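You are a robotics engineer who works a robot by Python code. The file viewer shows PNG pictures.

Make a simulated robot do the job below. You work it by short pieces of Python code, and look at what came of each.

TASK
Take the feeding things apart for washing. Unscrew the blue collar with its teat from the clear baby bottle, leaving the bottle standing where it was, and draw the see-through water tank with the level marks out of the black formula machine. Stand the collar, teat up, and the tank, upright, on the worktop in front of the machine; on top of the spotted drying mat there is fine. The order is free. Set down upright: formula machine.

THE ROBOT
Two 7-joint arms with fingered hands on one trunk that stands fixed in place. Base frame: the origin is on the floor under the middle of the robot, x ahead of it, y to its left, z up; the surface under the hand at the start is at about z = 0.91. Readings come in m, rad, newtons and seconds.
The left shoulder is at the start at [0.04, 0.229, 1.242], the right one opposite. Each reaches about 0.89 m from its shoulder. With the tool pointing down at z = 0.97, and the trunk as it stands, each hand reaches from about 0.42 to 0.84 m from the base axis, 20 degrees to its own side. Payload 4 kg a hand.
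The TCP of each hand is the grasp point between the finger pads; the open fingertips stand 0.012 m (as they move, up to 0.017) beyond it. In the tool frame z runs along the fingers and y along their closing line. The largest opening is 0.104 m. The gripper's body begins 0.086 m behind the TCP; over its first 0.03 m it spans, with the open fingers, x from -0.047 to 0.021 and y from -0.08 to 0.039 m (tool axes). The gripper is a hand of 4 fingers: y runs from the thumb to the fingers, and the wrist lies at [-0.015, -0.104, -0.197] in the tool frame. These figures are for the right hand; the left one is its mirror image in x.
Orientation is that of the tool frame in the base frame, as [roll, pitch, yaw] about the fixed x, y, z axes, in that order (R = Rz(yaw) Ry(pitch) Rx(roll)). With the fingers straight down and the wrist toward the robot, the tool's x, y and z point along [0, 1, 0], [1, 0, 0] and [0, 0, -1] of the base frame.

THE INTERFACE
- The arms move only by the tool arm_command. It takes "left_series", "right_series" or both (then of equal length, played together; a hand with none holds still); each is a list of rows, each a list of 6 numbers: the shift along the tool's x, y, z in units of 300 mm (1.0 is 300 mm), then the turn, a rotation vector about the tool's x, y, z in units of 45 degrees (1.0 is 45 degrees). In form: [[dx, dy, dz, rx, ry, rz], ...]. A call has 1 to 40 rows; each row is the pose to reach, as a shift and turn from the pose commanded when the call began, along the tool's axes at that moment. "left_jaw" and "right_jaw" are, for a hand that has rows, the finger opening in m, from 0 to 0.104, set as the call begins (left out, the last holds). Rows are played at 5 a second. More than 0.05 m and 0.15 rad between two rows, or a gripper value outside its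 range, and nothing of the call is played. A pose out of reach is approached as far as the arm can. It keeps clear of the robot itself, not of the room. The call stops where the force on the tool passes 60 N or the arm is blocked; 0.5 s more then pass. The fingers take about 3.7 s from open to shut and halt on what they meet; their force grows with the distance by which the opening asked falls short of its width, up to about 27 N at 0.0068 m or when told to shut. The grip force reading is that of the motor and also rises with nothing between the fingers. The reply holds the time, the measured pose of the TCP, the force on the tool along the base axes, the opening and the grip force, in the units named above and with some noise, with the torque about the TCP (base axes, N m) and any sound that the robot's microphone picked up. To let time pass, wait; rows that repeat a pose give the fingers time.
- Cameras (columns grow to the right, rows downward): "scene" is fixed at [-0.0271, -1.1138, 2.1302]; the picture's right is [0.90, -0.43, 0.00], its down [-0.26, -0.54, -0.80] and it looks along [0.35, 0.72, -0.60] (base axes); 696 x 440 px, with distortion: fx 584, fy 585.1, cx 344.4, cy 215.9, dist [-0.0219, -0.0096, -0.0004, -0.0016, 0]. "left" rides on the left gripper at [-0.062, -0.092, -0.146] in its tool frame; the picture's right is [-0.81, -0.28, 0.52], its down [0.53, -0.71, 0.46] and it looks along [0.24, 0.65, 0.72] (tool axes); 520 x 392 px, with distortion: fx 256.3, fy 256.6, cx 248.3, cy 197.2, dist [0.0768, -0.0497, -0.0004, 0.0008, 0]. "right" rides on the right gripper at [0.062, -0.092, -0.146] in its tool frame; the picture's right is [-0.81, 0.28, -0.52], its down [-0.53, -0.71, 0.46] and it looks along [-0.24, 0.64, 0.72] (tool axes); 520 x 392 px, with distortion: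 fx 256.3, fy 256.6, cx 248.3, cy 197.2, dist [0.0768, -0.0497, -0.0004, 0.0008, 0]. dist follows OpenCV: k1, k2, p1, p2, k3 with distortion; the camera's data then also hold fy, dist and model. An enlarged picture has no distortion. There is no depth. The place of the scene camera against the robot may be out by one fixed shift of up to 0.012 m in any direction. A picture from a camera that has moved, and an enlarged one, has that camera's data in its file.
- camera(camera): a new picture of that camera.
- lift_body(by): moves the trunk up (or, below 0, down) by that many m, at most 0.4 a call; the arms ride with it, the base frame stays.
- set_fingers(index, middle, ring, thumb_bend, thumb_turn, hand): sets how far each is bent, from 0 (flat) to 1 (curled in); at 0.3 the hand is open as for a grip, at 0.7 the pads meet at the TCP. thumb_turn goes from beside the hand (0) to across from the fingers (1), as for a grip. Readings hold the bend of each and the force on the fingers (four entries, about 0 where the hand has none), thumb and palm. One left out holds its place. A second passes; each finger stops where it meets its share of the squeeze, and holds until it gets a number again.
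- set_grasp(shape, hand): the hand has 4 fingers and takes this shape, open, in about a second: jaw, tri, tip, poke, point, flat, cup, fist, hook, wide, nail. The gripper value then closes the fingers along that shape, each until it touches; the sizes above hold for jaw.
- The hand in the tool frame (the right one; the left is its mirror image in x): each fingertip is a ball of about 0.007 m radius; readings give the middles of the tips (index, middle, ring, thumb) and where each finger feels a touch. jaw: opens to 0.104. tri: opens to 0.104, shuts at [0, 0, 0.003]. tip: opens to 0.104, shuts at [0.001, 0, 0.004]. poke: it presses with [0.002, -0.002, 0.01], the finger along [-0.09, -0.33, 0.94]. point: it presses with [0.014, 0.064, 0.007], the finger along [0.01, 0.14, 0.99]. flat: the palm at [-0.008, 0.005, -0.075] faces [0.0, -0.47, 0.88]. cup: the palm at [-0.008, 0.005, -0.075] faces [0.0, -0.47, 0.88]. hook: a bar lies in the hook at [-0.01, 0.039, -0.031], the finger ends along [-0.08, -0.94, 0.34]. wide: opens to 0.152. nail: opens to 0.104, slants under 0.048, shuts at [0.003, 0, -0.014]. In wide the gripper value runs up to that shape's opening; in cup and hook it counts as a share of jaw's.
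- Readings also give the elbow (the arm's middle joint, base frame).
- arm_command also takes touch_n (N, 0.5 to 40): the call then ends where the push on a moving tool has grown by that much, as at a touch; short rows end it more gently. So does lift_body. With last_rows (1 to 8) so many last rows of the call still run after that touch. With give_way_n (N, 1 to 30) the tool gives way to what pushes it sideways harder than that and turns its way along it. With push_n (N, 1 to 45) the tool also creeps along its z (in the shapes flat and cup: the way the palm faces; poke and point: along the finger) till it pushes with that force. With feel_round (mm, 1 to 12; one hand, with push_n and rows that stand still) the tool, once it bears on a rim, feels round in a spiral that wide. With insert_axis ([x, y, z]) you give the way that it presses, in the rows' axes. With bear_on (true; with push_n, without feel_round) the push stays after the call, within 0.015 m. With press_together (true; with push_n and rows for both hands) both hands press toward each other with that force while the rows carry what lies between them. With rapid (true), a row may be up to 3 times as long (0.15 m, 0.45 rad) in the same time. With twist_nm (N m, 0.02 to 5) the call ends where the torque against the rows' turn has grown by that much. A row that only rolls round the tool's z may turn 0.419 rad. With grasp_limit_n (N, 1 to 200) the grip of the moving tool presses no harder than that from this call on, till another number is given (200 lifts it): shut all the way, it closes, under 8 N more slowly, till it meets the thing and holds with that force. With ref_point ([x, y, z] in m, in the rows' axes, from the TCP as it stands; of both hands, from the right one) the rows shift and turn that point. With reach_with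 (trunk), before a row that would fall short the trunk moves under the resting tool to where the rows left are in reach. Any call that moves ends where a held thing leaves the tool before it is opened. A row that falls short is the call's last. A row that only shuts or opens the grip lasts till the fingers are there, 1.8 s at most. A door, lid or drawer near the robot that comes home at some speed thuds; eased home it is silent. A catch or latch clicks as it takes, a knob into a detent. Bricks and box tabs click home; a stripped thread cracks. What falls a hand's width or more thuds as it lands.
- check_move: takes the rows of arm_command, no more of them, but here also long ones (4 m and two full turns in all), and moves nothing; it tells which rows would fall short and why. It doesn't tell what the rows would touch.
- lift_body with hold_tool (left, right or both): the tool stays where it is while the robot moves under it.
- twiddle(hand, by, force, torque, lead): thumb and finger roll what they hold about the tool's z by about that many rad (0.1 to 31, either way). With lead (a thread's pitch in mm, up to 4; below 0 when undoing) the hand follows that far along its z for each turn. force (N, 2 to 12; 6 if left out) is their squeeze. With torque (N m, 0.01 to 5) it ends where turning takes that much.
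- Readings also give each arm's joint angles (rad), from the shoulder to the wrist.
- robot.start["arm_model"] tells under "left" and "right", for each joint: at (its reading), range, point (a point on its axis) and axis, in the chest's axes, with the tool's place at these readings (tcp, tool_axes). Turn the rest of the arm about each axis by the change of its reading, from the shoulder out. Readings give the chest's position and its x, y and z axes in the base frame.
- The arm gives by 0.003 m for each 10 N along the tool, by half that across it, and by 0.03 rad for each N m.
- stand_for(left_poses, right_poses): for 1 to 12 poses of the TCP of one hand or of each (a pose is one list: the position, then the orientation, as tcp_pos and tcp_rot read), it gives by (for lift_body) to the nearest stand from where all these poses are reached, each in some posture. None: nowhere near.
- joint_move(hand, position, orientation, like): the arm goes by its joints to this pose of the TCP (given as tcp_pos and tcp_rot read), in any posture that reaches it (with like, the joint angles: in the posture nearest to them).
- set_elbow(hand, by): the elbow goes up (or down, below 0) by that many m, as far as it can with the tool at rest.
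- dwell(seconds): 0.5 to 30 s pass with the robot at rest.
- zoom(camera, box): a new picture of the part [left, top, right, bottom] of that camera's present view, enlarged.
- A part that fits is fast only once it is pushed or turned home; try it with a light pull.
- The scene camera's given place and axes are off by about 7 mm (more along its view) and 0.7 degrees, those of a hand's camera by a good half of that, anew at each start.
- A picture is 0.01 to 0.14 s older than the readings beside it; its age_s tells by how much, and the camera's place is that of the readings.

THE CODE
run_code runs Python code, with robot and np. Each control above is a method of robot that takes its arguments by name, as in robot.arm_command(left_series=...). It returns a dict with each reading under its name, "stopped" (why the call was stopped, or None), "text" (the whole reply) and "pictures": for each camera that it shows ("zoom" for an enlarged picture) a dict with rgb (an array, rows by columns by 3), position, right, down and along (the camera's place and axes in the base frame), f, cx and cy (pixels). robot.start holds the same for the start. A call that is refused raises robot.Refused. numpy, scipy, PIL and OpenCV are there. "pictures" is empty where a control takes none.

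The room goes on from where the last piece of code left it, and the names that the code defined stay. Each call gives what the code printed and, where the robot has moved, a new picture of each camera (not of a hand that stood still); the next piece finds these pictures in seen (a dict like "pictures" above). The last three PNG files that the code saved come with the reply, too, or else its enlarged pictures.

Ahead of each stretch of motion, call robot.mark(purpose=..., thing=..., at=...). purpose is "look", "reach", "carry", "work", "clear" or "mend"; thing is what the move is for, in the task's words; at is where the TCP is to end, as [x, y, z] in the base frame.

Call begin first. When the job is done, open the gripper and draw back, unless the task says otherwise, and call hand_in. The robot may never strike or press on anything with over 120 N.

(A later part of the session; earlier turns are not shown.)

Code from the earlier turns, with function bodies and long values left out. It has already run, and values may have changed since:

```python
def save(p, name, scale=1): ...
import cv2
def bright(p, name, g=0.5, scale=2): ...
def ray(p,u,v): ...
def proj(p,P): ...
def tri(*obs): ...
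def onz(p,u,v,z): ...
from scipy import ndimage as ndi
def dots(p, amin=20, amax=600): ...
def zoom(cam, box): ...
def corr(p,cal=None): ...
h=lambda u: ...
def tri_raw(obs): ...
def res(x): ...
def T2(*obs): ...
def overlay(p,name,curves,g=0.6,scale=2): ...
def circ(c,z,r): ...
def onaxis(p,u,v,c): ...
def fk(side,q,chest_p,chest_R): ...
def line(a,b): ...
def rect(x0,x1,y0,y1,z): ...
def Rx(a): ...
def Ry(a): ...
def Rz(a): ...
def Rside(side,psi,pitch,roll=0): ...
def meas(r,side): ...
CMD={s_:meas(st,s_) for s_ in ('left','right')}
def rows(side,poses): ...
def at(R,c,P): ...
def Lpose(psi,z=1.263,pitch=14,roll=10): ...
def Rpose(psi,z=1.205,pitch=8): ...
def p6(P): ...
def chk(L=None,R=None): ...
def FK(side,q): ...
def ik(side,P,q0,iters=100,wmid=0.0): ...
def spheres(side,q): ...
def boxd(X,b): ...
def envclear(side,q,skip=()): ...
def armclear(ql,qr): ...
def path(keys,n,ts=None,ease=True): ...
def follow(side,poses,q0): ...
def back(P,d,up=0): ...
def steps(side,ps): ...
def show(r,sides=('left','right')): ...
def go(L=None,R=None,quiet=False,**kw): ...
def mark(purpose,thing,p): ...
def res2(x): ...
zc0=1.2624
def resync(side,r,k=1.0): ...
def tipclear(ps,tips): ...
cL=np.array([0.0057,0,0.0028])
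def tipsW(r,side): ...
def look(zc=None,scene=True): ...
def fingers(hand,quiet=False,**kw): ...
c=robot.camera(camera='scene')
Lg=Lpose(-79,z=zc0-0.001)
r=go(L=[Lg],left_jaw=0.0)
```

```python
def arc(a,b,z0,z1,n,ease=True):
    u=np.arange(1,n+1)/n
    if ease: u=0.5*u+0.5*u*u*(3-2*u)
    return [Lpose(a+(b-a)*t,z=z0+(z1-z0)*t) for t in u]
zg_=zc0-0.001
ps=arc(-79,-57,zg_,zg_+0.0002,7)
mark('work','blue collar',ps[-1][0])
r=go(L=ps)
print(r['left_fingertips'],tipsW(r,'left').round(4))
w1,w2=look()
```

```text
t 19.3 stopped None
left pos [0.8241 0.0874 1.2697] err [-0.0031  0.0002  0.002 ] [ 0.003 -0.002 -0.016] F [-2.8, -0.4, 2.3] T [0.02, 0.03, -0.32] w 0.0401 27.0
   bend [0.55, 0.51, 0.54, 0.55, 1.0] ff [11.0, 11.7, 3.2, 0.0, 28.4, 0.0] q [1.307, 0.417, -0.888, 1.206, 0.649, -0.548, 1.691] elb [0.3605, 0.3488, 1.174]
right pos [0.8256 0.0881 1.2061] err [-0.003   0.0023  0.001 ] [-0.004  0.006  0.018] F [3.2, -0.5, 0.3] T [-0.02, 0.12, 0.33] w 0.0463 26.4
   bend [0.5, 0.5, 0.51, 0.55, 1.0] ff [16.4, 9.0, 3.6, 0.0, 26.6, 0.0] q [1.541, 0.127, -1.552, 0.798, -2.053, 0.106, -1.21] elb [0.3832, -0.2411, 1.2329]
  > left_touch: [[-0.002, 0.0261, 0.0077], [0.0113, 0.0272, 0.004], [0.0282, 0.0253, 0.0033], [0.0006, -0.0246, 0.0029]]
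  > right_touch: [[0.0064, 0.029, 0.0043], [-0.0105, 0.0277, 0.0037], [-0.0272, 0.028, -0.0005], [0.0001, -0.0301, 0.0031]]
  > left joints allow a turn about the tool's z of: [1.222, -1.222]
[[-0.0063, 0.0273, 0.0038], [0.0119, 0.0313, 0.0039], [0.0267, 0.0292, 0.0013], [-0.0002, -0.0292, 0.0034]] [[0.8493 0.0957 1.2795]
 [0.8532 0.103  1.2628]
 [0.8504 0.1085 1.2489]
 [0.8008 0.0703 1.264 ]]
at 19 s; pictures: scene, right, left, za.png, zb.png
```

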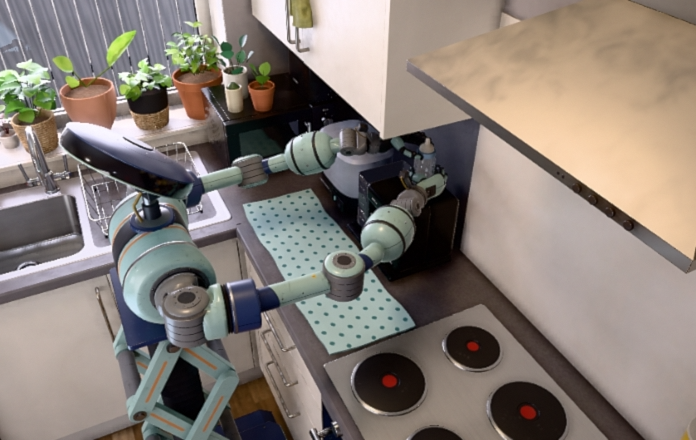

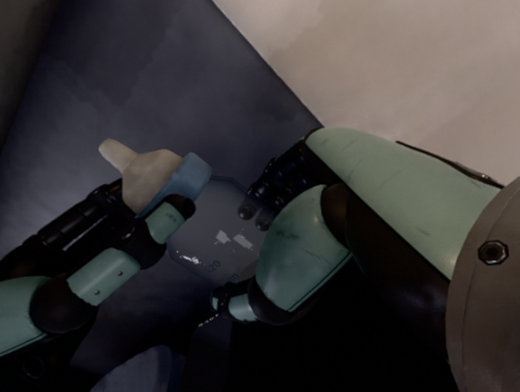

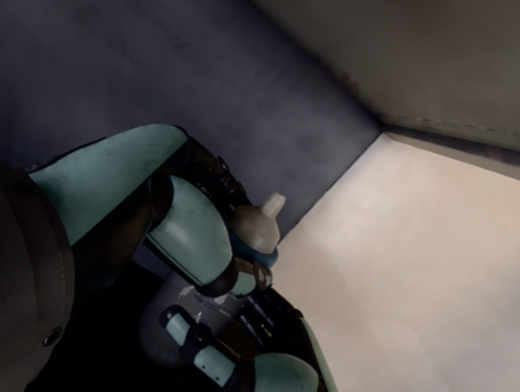

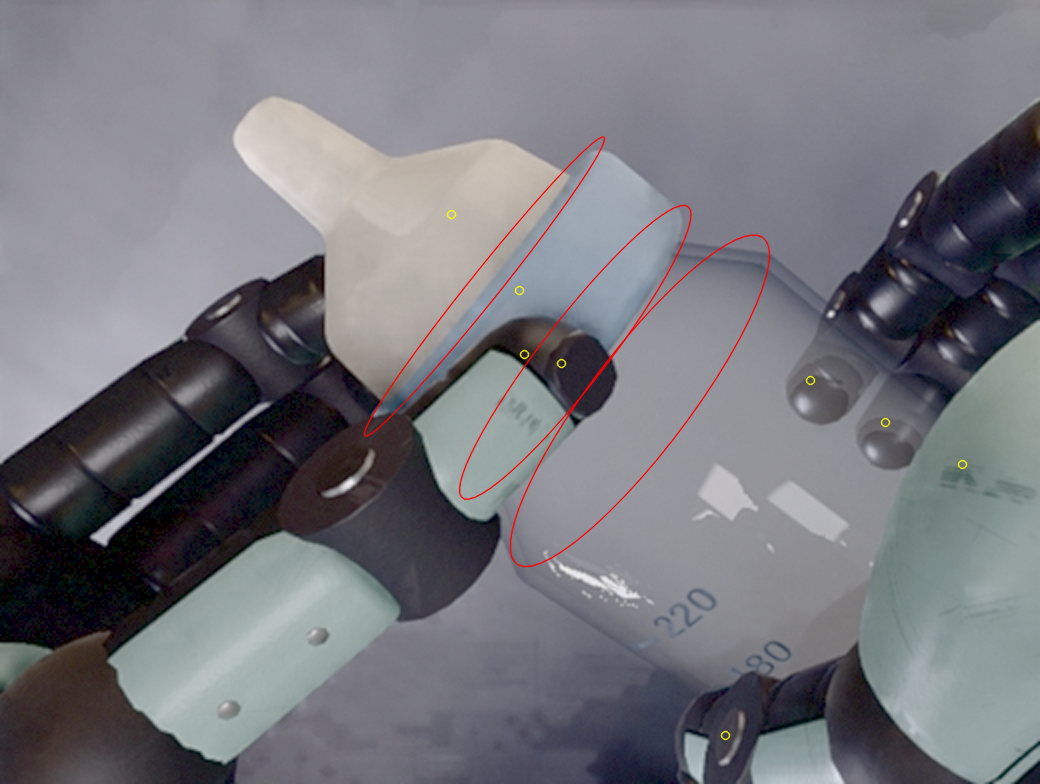

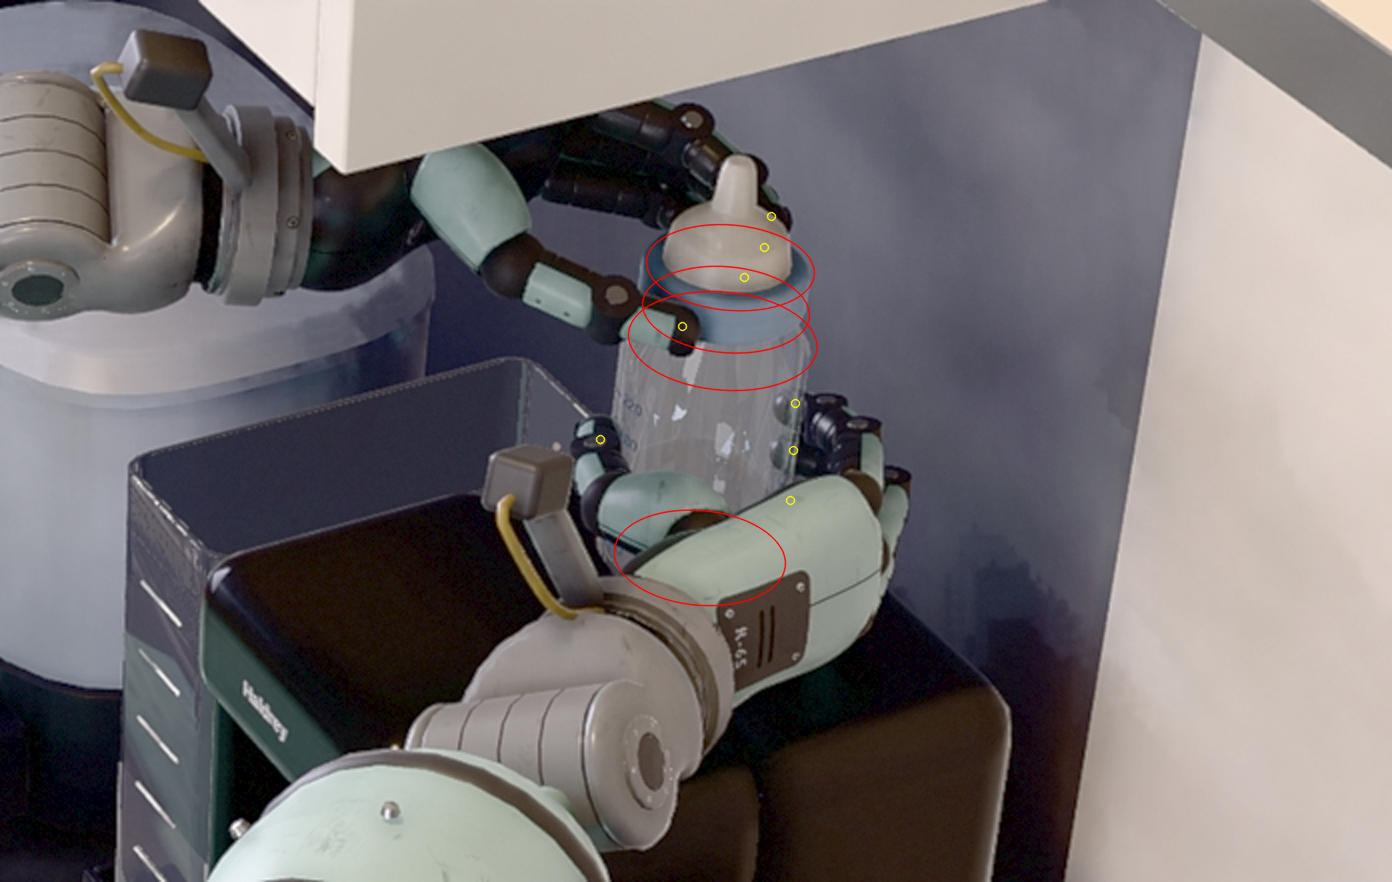

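```python
ps=arc(-57,-16,zg_+0.0002,zg_+0.0005,9)
f=follow('left',ps,r['left_joint angles']); print([armclear(q,r['right_joint angles']) for q,e in f][-3:])
mark('work','blue collar',ps[-1][0])
r=go(L=ps)
print(r['left_fingertips'],tipsW(r,'left').round(4))
w1,w2=look()
```

```text
[(0.018, 'th2', 'th1'), (0.018, 'th2', 'th1'), (0.018, 'th2', 'th1')]
t 21.5 stopped None
left pos [0.8248 0.0854 1.2695] err [-0.0024 -0.0006  0.0015] [ 0.003  0.001 -0.   ] F [-1.4, -1.2, 2.9] T [0.05, -0.03, -0.1] w 0.0398 27.1
   bend [0.55, 0.51, 0.54, 0.55, 1.0] ff [10.7, 12.3, 3.5, 0.1, 27.2, 0.1] q [1.253, 0.073, -0.789, 1.189, -0.379, -1.262, 2.285] elb [0.3757, 0.2349, 1.1567]
right pos [0.8282 0.0887 1.2057] err [-0.0004  0.0029  0.0006] [-0.006  0.003  0.011] F [-0.1, 1.8, 0.6] T [0.0, 0.03, 0.13] w 0.0457 26.9
   bend [0.5, 0.5, 0.51, 0.55, 1.0] ff [14.9, 8.8, 3.7, 0.1, 27.2, 0.0] q [1.536, 0.119, -1.539, 0.784, -2.068, 0.113, -1.208] elb [0.3849, -0.2393, 1.2309]
  > left_touch: [[-0.001, 0.0266, 0.0079], [0.0117, 0.0278, 0.0038], [0.0284, 0.0232, 0.0011], [0.0011, -0.0252, 0.0026]]
  > right_touch: [[0.0058, 0.0281, 0.0037], [-0.0103, 0.0275, 0.0037], [-0.0273, 0.0279, -0.0011], [0.0001, -0.0301, 0.0033]]
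  > left joints allow a turn about the tool's z of: [1.745, -1.745]
[[-0.0064, 0.0265, 0.0034], [0.0107, 0.0323, 0.0047], [0.028, 0.0282, 0.0003], [-0.0002, -0.0292, 0.0034]] [[0.8374 0.1077 1.2793]
 [0.8373 0.1168 1.2637]
 [0.8288 0.1183 1.2475]
 [0.8189 0.0572 1.2639]]
at 21 s; pictures: scene, left, za.png, zb.png
```

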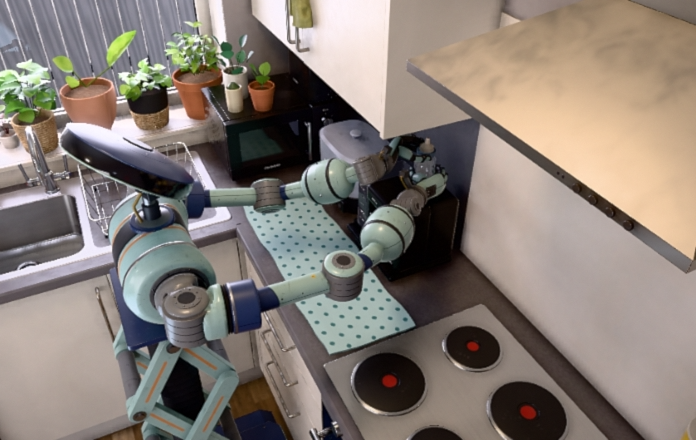

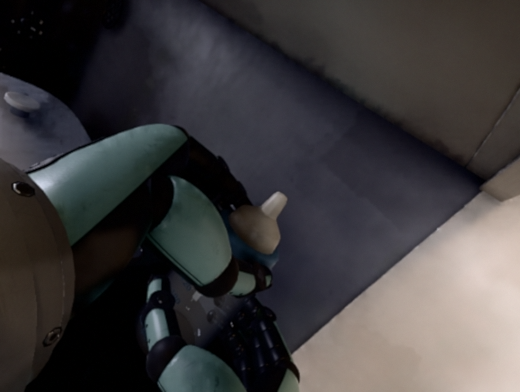

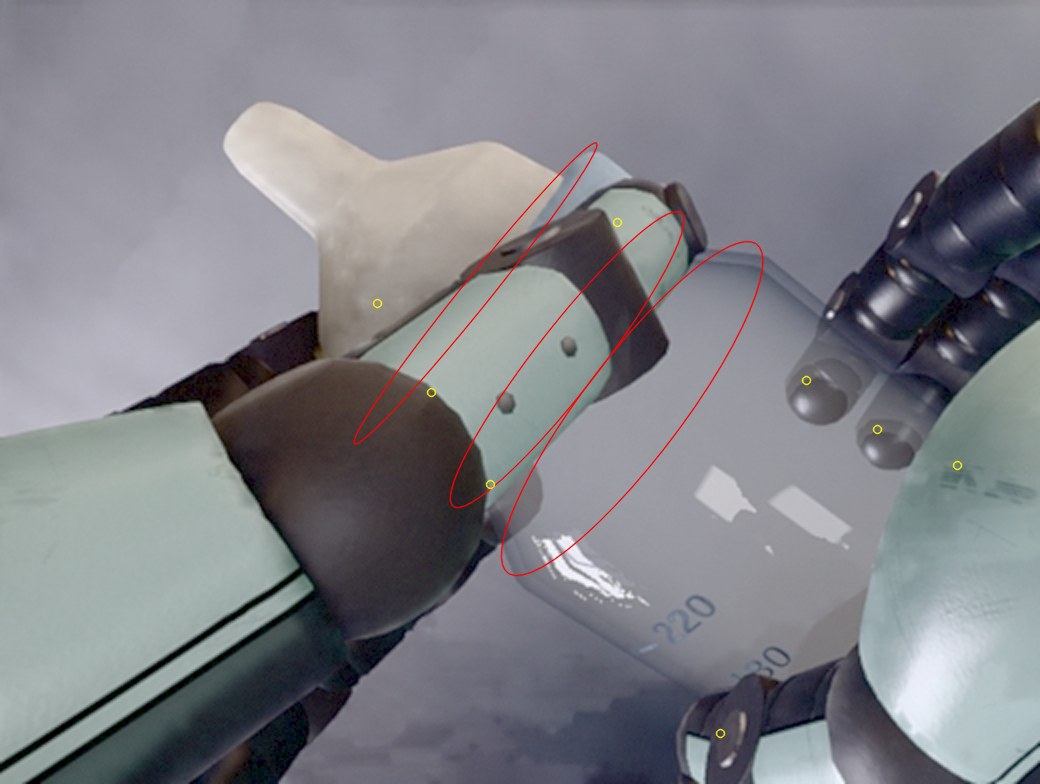

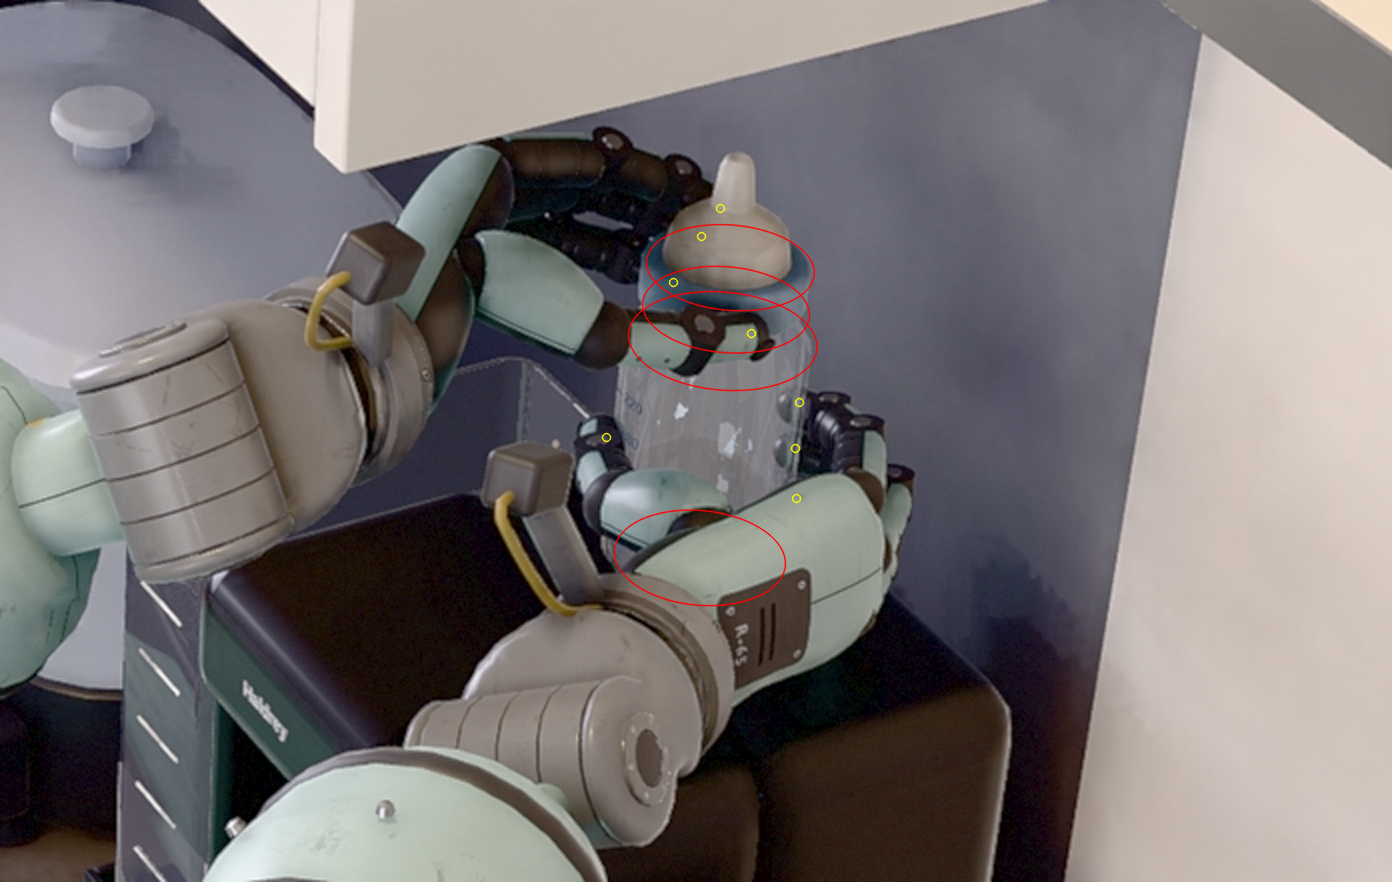

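```python
SH=[]
def stroke(z,a=-80,b=-9,rise=0.0008,f=14):
    p0=CMD['left']
    psi0=np.degrees(np.arctan2(p0[1][1,2],p0[1][0,2])); z0=(p0[0]+p0[1]@cL)[2]
    ps=arc(psi0,a,z0,z,11)
    mark('work','blue collar',ps[-1][0])
    r=go(L=[p0],left_jaw=0.068,quiet=True)
    if r['stopped']: show(r); return r
    r=go(L=ps,quiet=True)
    if r['stopped']: show(r); return r
    SH.append(zoom('right',[80,120,250,290]))
    r=go(L=[ps[-1]],left_jaw=0.0,grasp_limit_n=f,quiet=True)
    print('grip',r['left_finger forces'],r['right_finger forces'],r['left_contact_force'],tipsW(r,'left')[:,2].round(4))
    if r['stopped'] or r['left_finger forces'][4]<7: show(r); return r
    ps=arc(a,b,z,z+rise,12)
    mark('work','blue collar',ps[-1][0])
    return go(L=ps)
B=np.array([0.8295,0.0866])
r=stroke(zg_+0.0003)
w1,w2=look(); bright(SH[-1],'zc.png',0.5)
```

```text
grip [4.6, 5.9, 1.9, 0.0, 12.5, 0.0] [14.6, 8.3, 3.2, 0.0, 25.4, 0.1] [-0.2, -0.5, 1.0] [1.2791 1.2618 1.2479 1.2643]
t 30.6 stopped None
left pos [0.8258 0.0859 1.2705] err [-0.0022  0.0001  0.0019] [ 0.003  0.    -0.003] F [-2.8, -0.5, 2.5] T [0.05, 0.01, -0.08] w 0.0442 13.9
   bend [0.55, 0.51, 0.55, 0.53, 1.0] ff [5.5, 7.0, 1.7, 0.0, 13.2, 0.1] q [1.307, 0.024, -0.85, 1.089, -0.428, -1.36, 2.374] elb [0.3782, 0.2132, 1.1728]
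right pos [0.8278 0.0887 1.205 ] err [-0.0008  0.0029 -0.0001] [-0.005  0.004  0.01 ] F [1.6, 0.5, 1.1] T [-0.01, 0.13, 0.12] w 0.0454 27.0
   bend [0.51, 0.51, 0.51, 0.55, 1.0] ff [15.3, 8.5, 3.2, 0.1, 25.4, 0.0] q [1.538, 0.117, -1.539, 0.782, -2.068, 0.113, -1.208] elb [0.3842, -0.2398, 1.231]
  > left_touch: [[-0.0032, 0.0234, 0.005], [0.0113, 0.027, 0.0032], [0.0288, 0.0222, 0.0015], [0.0015, -0.0262, 0.0022]]
  > right_touch: [[0.0063, 0.0279, 0.0042], [-0.0114, 0.0268, 0.0029], [-0.0269, 0.0267, 0.0004], [-0.0002, -0.03, 0.003]]
  > left joints allow a turn about the tool's z of: [2.094, -1.396]
at 31 s; pictures: scene, left, za.png, zb.png, zc.png
```

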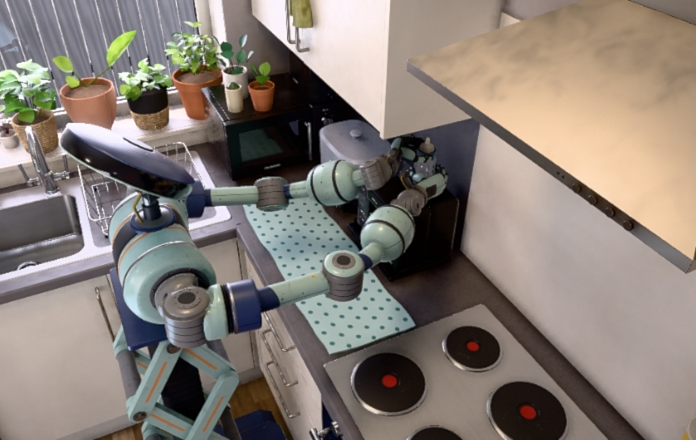

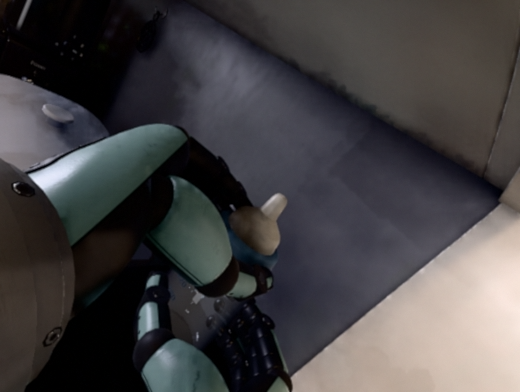

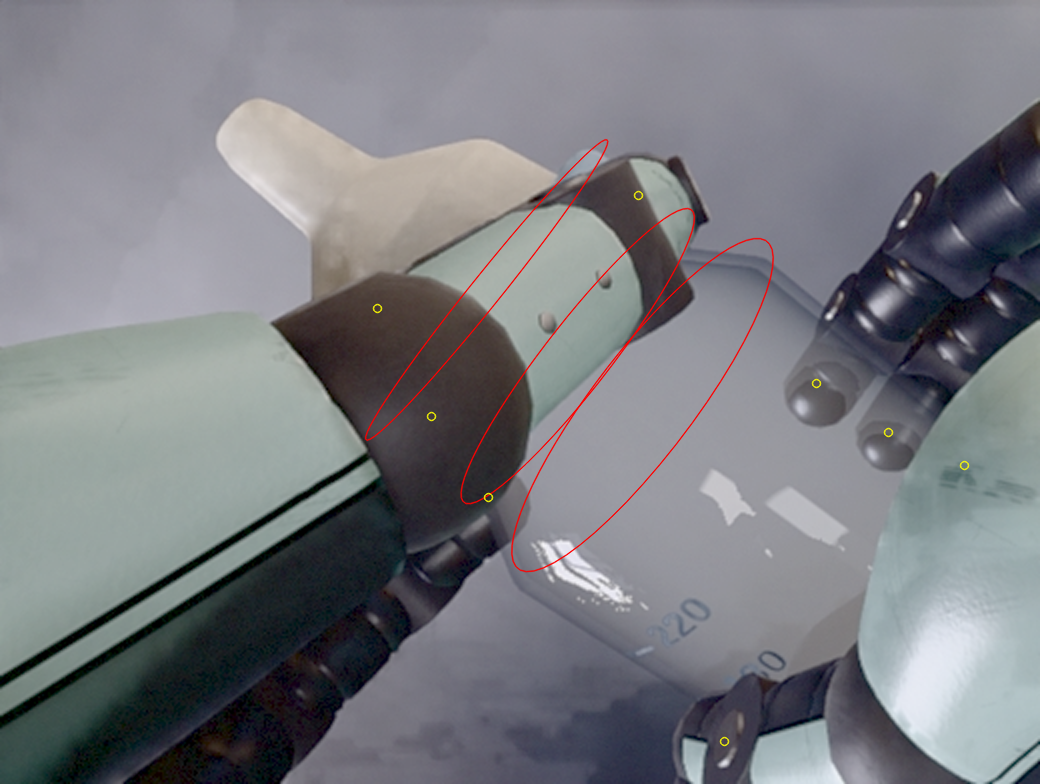

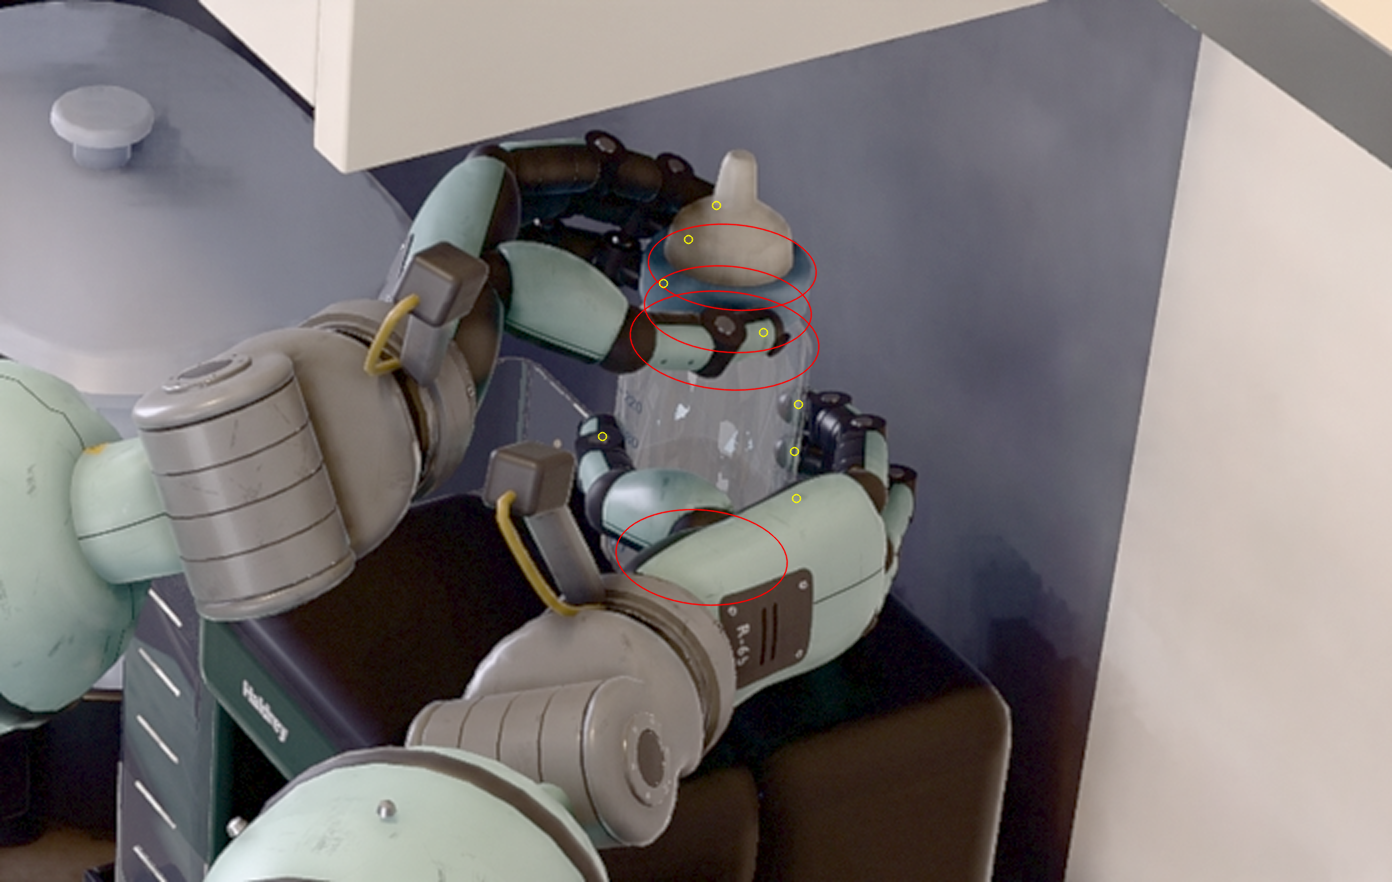

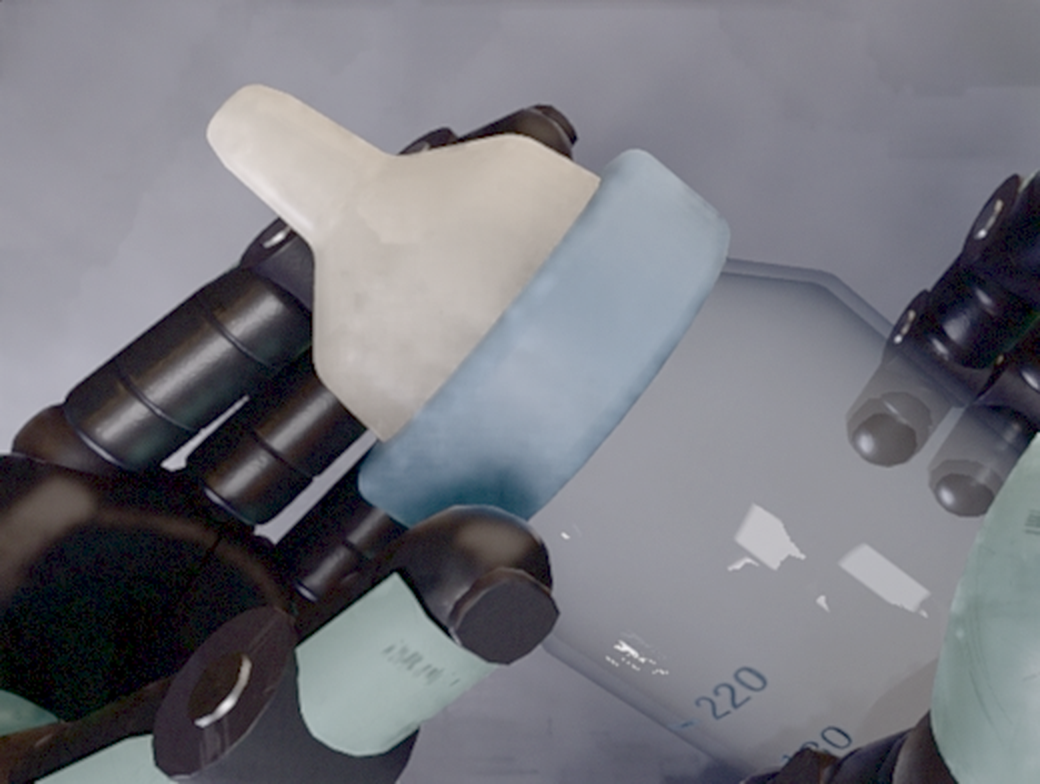

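```python
def gap(w):
    a=np.asarray(w['rgb']).astype(float); a=cv2.GaussianBlur(a,(0,0),0.8)
    m=(a[...,0]>a[...,2]*1.04)&(a[...,0]>90); m[140:]=0; m[:,290:]=0
    m=ndi.binary_opening(m,iterations=2); y,x=np.nonzero(m); t=np.sort(x*0.80+y*0.60)[:60].mean()
    g=np.asarray(w['rgb']).astype(np.float32)[...,0]
    mm=cv2.matchTemplate(g[260:360,290:400],TEM,cv2.TM_CCOEFF_NORMED); yy,xx=np.unravel_index(mm.argmax(),mm.shape)
    return round(t,1),(xx,yy),round(mm.max(),2),'len px',round((xx+290)*0.8+(yy+260)*0.6-t,1)
TEM=np.asarray(w1['rgb']).astype(np.float32)[295:328,320:360,0].copy()
print(gap(w1))
r=stroke(zg_+0.0011,rise=0.0035)
w1,w2=look(); print(gap(w1))
```

```text
(127.3, (30, 35), 1.0, 'len px', 305.7)
grip [5.2, 7.2, 1.8, 0.1, 12.9, 0.1] [15.2, 8.1, 3.3, 0.0, 25.9, 0.0] [0.1, -0.2, -0.1] [1.2791 1.2635 1.2479 1.2658]
t 39.7 stopped None
left pos [0.8271 0.0869 1.2724] err [-0.0009  0.0011  0.0003] [-0.001 -0.002 -0.002] F [-1.4, 0.5, -3.7] T [0.03, 0.02, -0.07] w 0.0424 13.9
   bend [0.56, 0.51, 0.56, 0.53, 1.0] ff [3.6, 8.3, 1.5, 0.0, 13.4, 0.0] q [1.328, 0.04, -0.895, 1.091, -0.389, -1.372, 2.402] elb [0.3805, 0.2185, 1.1772]
right pos [0.8299 0.0867 1.2053] err [0.0013 0.0009 0.0002] [-0.005  0.008  0.008] F [2.1, 0.0, 2.0] T [-0.02, 0.12, 0.1] w 0.0452 27.7
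   bend [0.51, 0.51, 0.51, 0.55, 1.0] ff [15.9, 8.4, 3.6, 0.0, 25.8, 0.1] q [1.538, 0.12, -1.539, 0.785, -2.066, 0.117, -1.206] elb [0.3861, -0.2402, 1.2352]
  > left_touch: [[-0.0026, 0.0207, 0.0038], [0.0101, 0.0269, 0.0034], [0.0283, 0.0203, 0.0006], [0.0011, -0.0263, 0.0016]]
  > right_touch: [[0.0051, 0.0282, 0.004], [-0.0113, 0.0265, 0.0029], [-0.0263, 0.0267, 0.0008], [0.0014, -0.031, 0.0037]]
  > left joints allow a turn about the tool's z of: [2.094, -1.396]
(123.3, (28, 34), 0.91, 'len px', 307.5)
at 40 s; pictures: scene, za.png, zb.png
```

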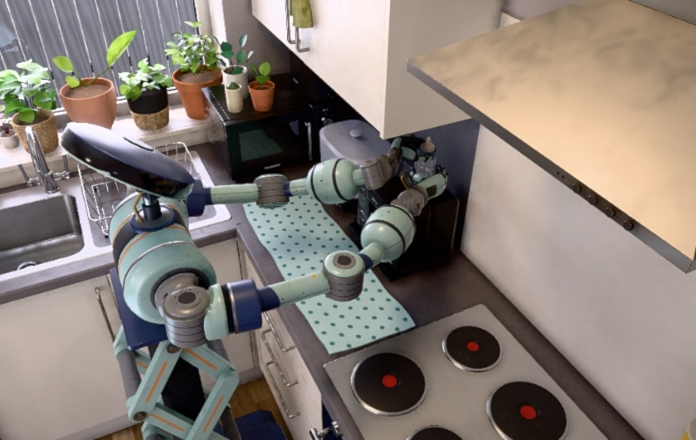

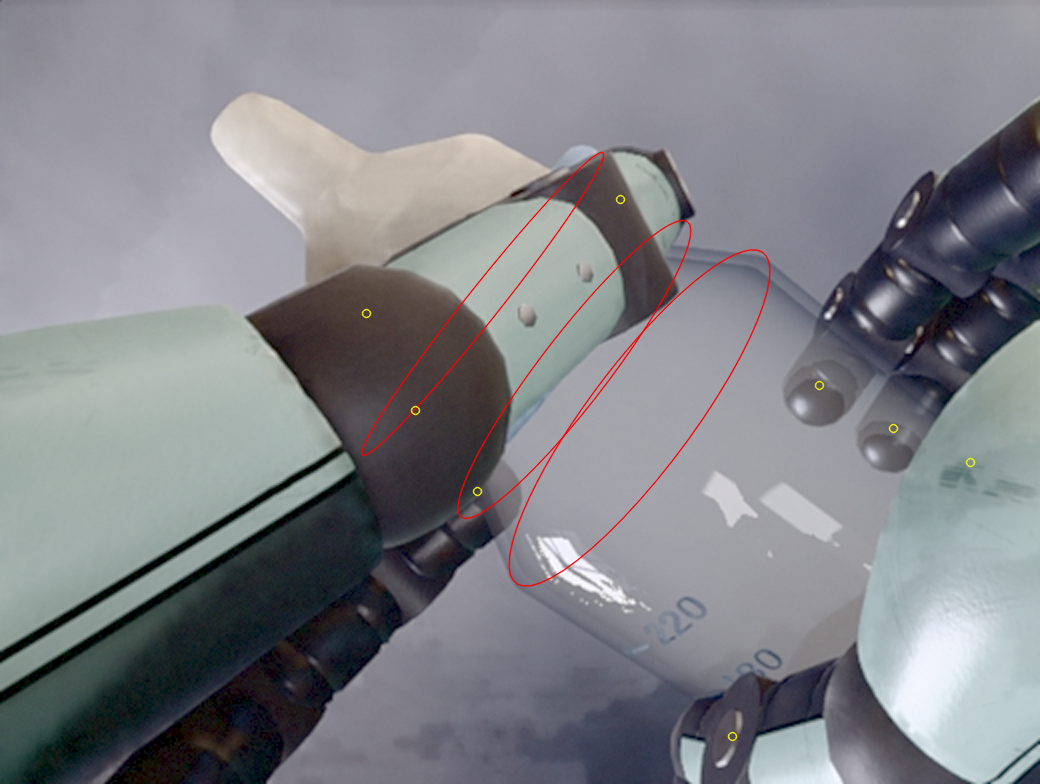

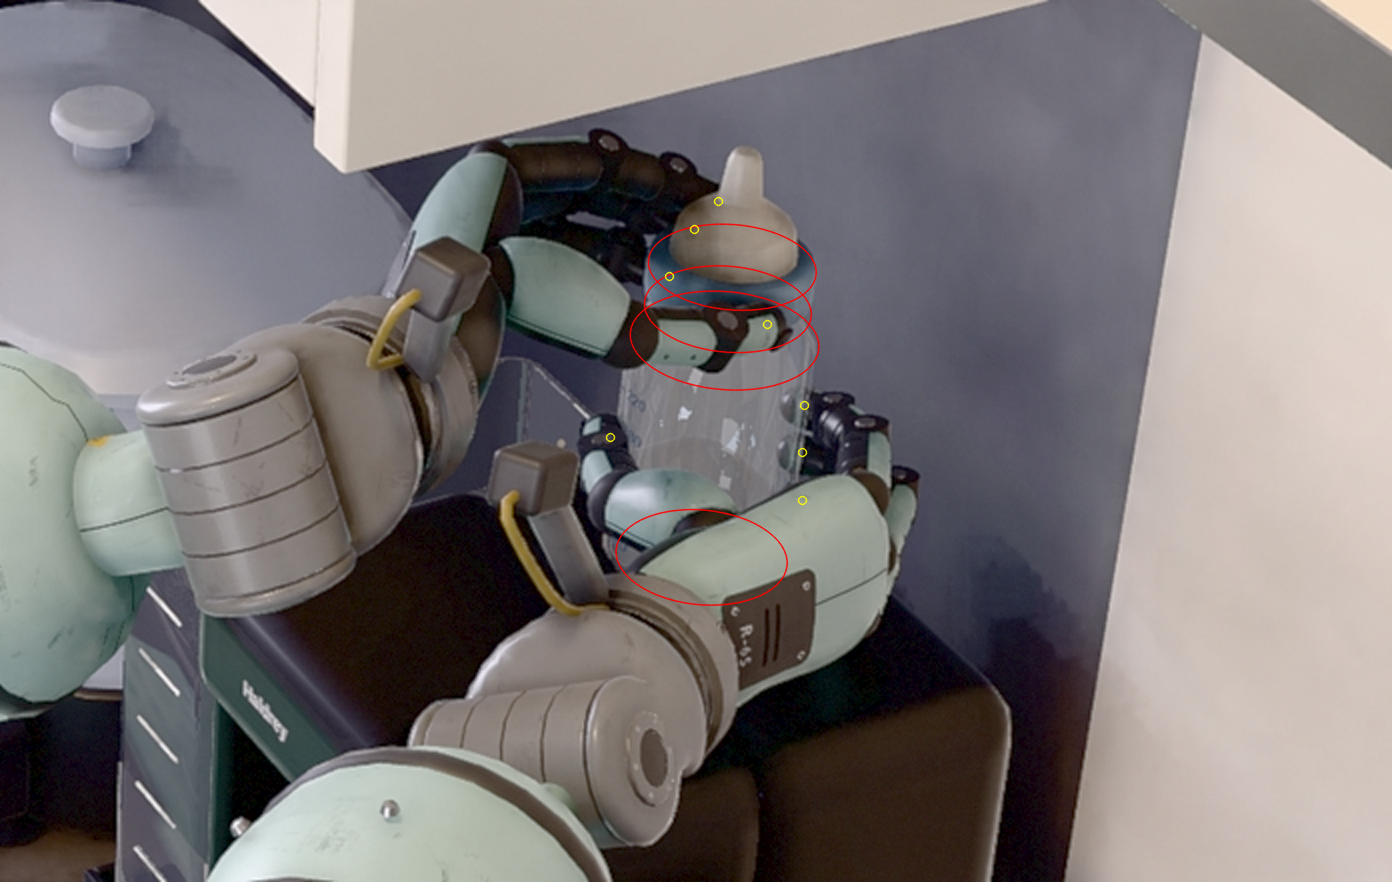

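```python
nst=3; lastlen=gap(w1)[-1]
def more(k):
    global nst,lastlen,r,w1,w2
    for i in range(k):
        r=stroke(zg_+0.0006*nst,rise=0.0038); nst+=1
        w1,w2=look(); g=gap(w1); print('== stroke',nst,g)
        d=g[-1]-lastlen; lastlen=g[-1]
        if r['stopped'] or r['left_contact_force'][2]>-1.8 or d>4.2 or d<0.8 or g[2]<0.6: break
more(3)
```

```text
grip [5.2, 6.6, 2.0, 0.0, 12.9, 0.0] [15.4, 7.8, 3.2, 0.0, 25.9, 0.1] [-0.4, 0.2, 1.4] [1.2781 1.262  1.2474 1.2639]
t 48.6 stopped None
left pos [0.8259 0.0871 1.2745] err [-0.0021  0.0013  0.0014] [-0.003 -0.006  0.001] F [-2.3, 0.3, -0.8] T [0.01, 0.03, 0.04] w 0.044 13.6
   bend [0.55, 0.52, 0.57, 0.54, 1.0] ff [5.7, 7.8, 0.9, 0.1, 12.8, 0.0] q [1.335, 0.04, -0.899, 1.087, -0.387, -1.377, 2.407] elb [0.379, 0.2181, 1.1799]
right pos [0.829 0.086 1.206] err [0.0004 0.0002 0.0009] [-0.003  0.008  0.008] F [3.3, -0.2, -0.1] T [-0.01, 0.19, 0.02] w 0.0452 27.5
   bend [0.51, 0.51, 0.52, 0.55, 1.0] ff [15.8, 8.2, 4.5, 0.1, 25.8, 0.0] q [1.538, 0.119, -1.539, 0.784, -2.066, 0.117, -1.206] elb [0.3845, -0.2397, 1.2303]
  > left_touch: [[-0.0041, 0.0227, 0.0057], [0.0104, 0.0276, 0.0052], [0.0291, 0.019, 0.0014], [0.0007, -0.0271, 0.004]]
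  > right_touch: [[0.0057, 0.0285, 0.0039], [-0.0109, 0.0265, 0.0029], [-0.0274, 0.0271, 0.0003], [0.0014, -0.0298, 0.0035]]
  > left joints allow a turn about the tool's z of: [2.094, -1.396]
== stroke 4 (110.3, (28, 34), 0.83, 'len px', 320.5)
at 49 s; pictures: scene, za.png, zb.png
```

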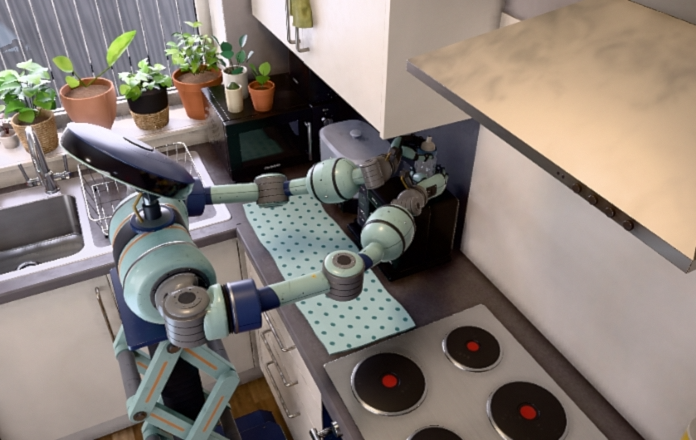

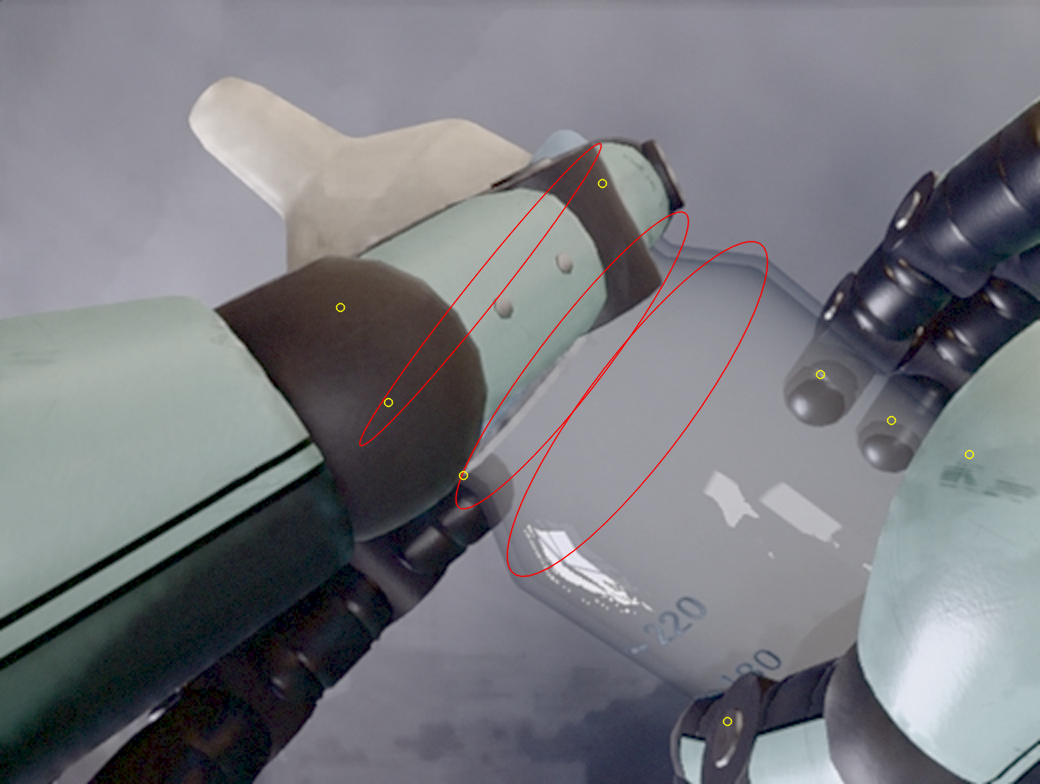

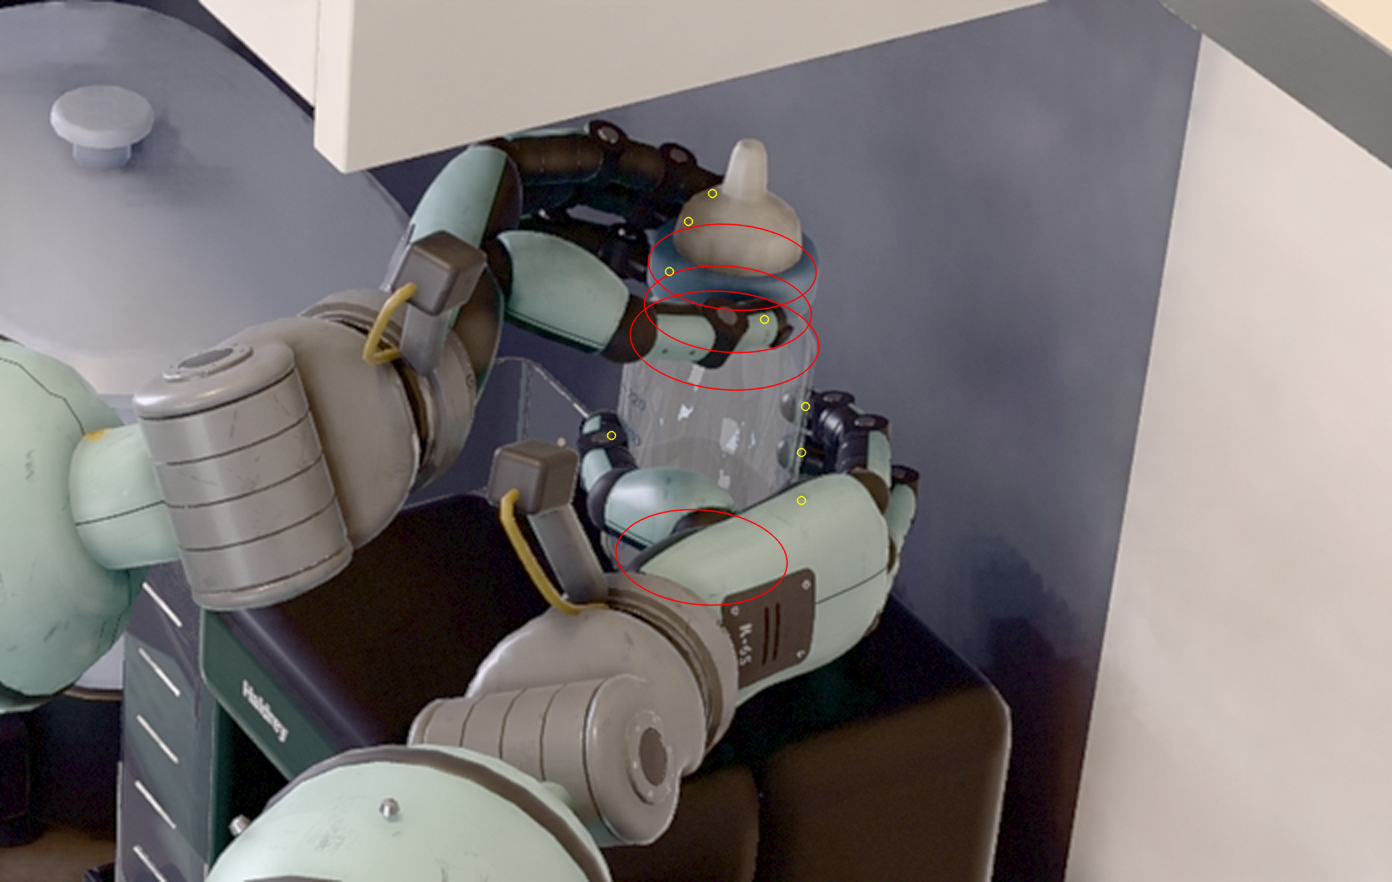

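```python
mark('carry','blue collar',CMD['left'][0])
r=fingers('left',ring=0.0)
print(r['left_fingertips'],tipsW(r,'left').round(4))
w1,w2=look(); print(gap(w1))
```

```text
t 49.8 stopped None
left pos [0.826  0.0875 1.2743] err [-0.002   0.0017  0.0012] [-0.004 -0.007  0.005] F [-2.9, 0.2, 0.6] T [0.03, 0.02, 0.0] w 0.0425 13.6
   bend [0.55, 0.51, 0.35, 0.54, 1.0] ff [6.1, 8.0, 0.1, 0.0, 13.1, 0.0] q [1.335, 0.037, -0.901, 1.08, -0.391, -1.379, 2.41] elb [0.3775, 0.2215, 1.1788]
right pos [0.8292 0.0867 1.2059] err [0.0006 0.0009 0.0008] [-0.003  0.008  0.008] F [3.3, 0.0, -0.2] T [0.02, 0.17, 0.0] w 0.0452 27.1
   bend [0.51, 0.51, 0.52, 0.55, 1.0] ff [16.0, 8.4, 4.3, 0.1, 25.5, 0.1] q [1.538, 0.117, -1.536, 0.782, -2.068, 0.117, -1.206] elb [0.3877, -0.2406, 1.2296]
  > left_mean force: [-2.96, -0.11, -0.18]
  > left_touch: [[-0.0045, 0.0232, 0.0055], [0.0099, 0.0269, 0.0044], -, [0.0005, -0.026, 0.0044]]
  > right_mean force: [2.65, 0.11, 0.14]
  > right_touch: [[0.005, 0.0278, 0.0037], [-0.0113, 0.027, 0.0031], [-0.0269, 0.0266, -0.0006], [0.0018, -0.03, 0.0038]]
[[-0.006, 0.0261, 0.0035], [0.0106, 0.0325, 0.004], [0.0297, 0.0526, 0.0001], [-0.0001, -0.0313, 0.003]] [[0.8355 0.111  1.2836]
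 [0.8338 0.1205 1.2686]
 [0.83   0.1444 1.2546]
 [0.823  0.0567 1.2685]]
(111.3, (28, 34), 0.85, 'len px', 319.5)
at 50 s; pictures: scene, za.png, zb.png
```

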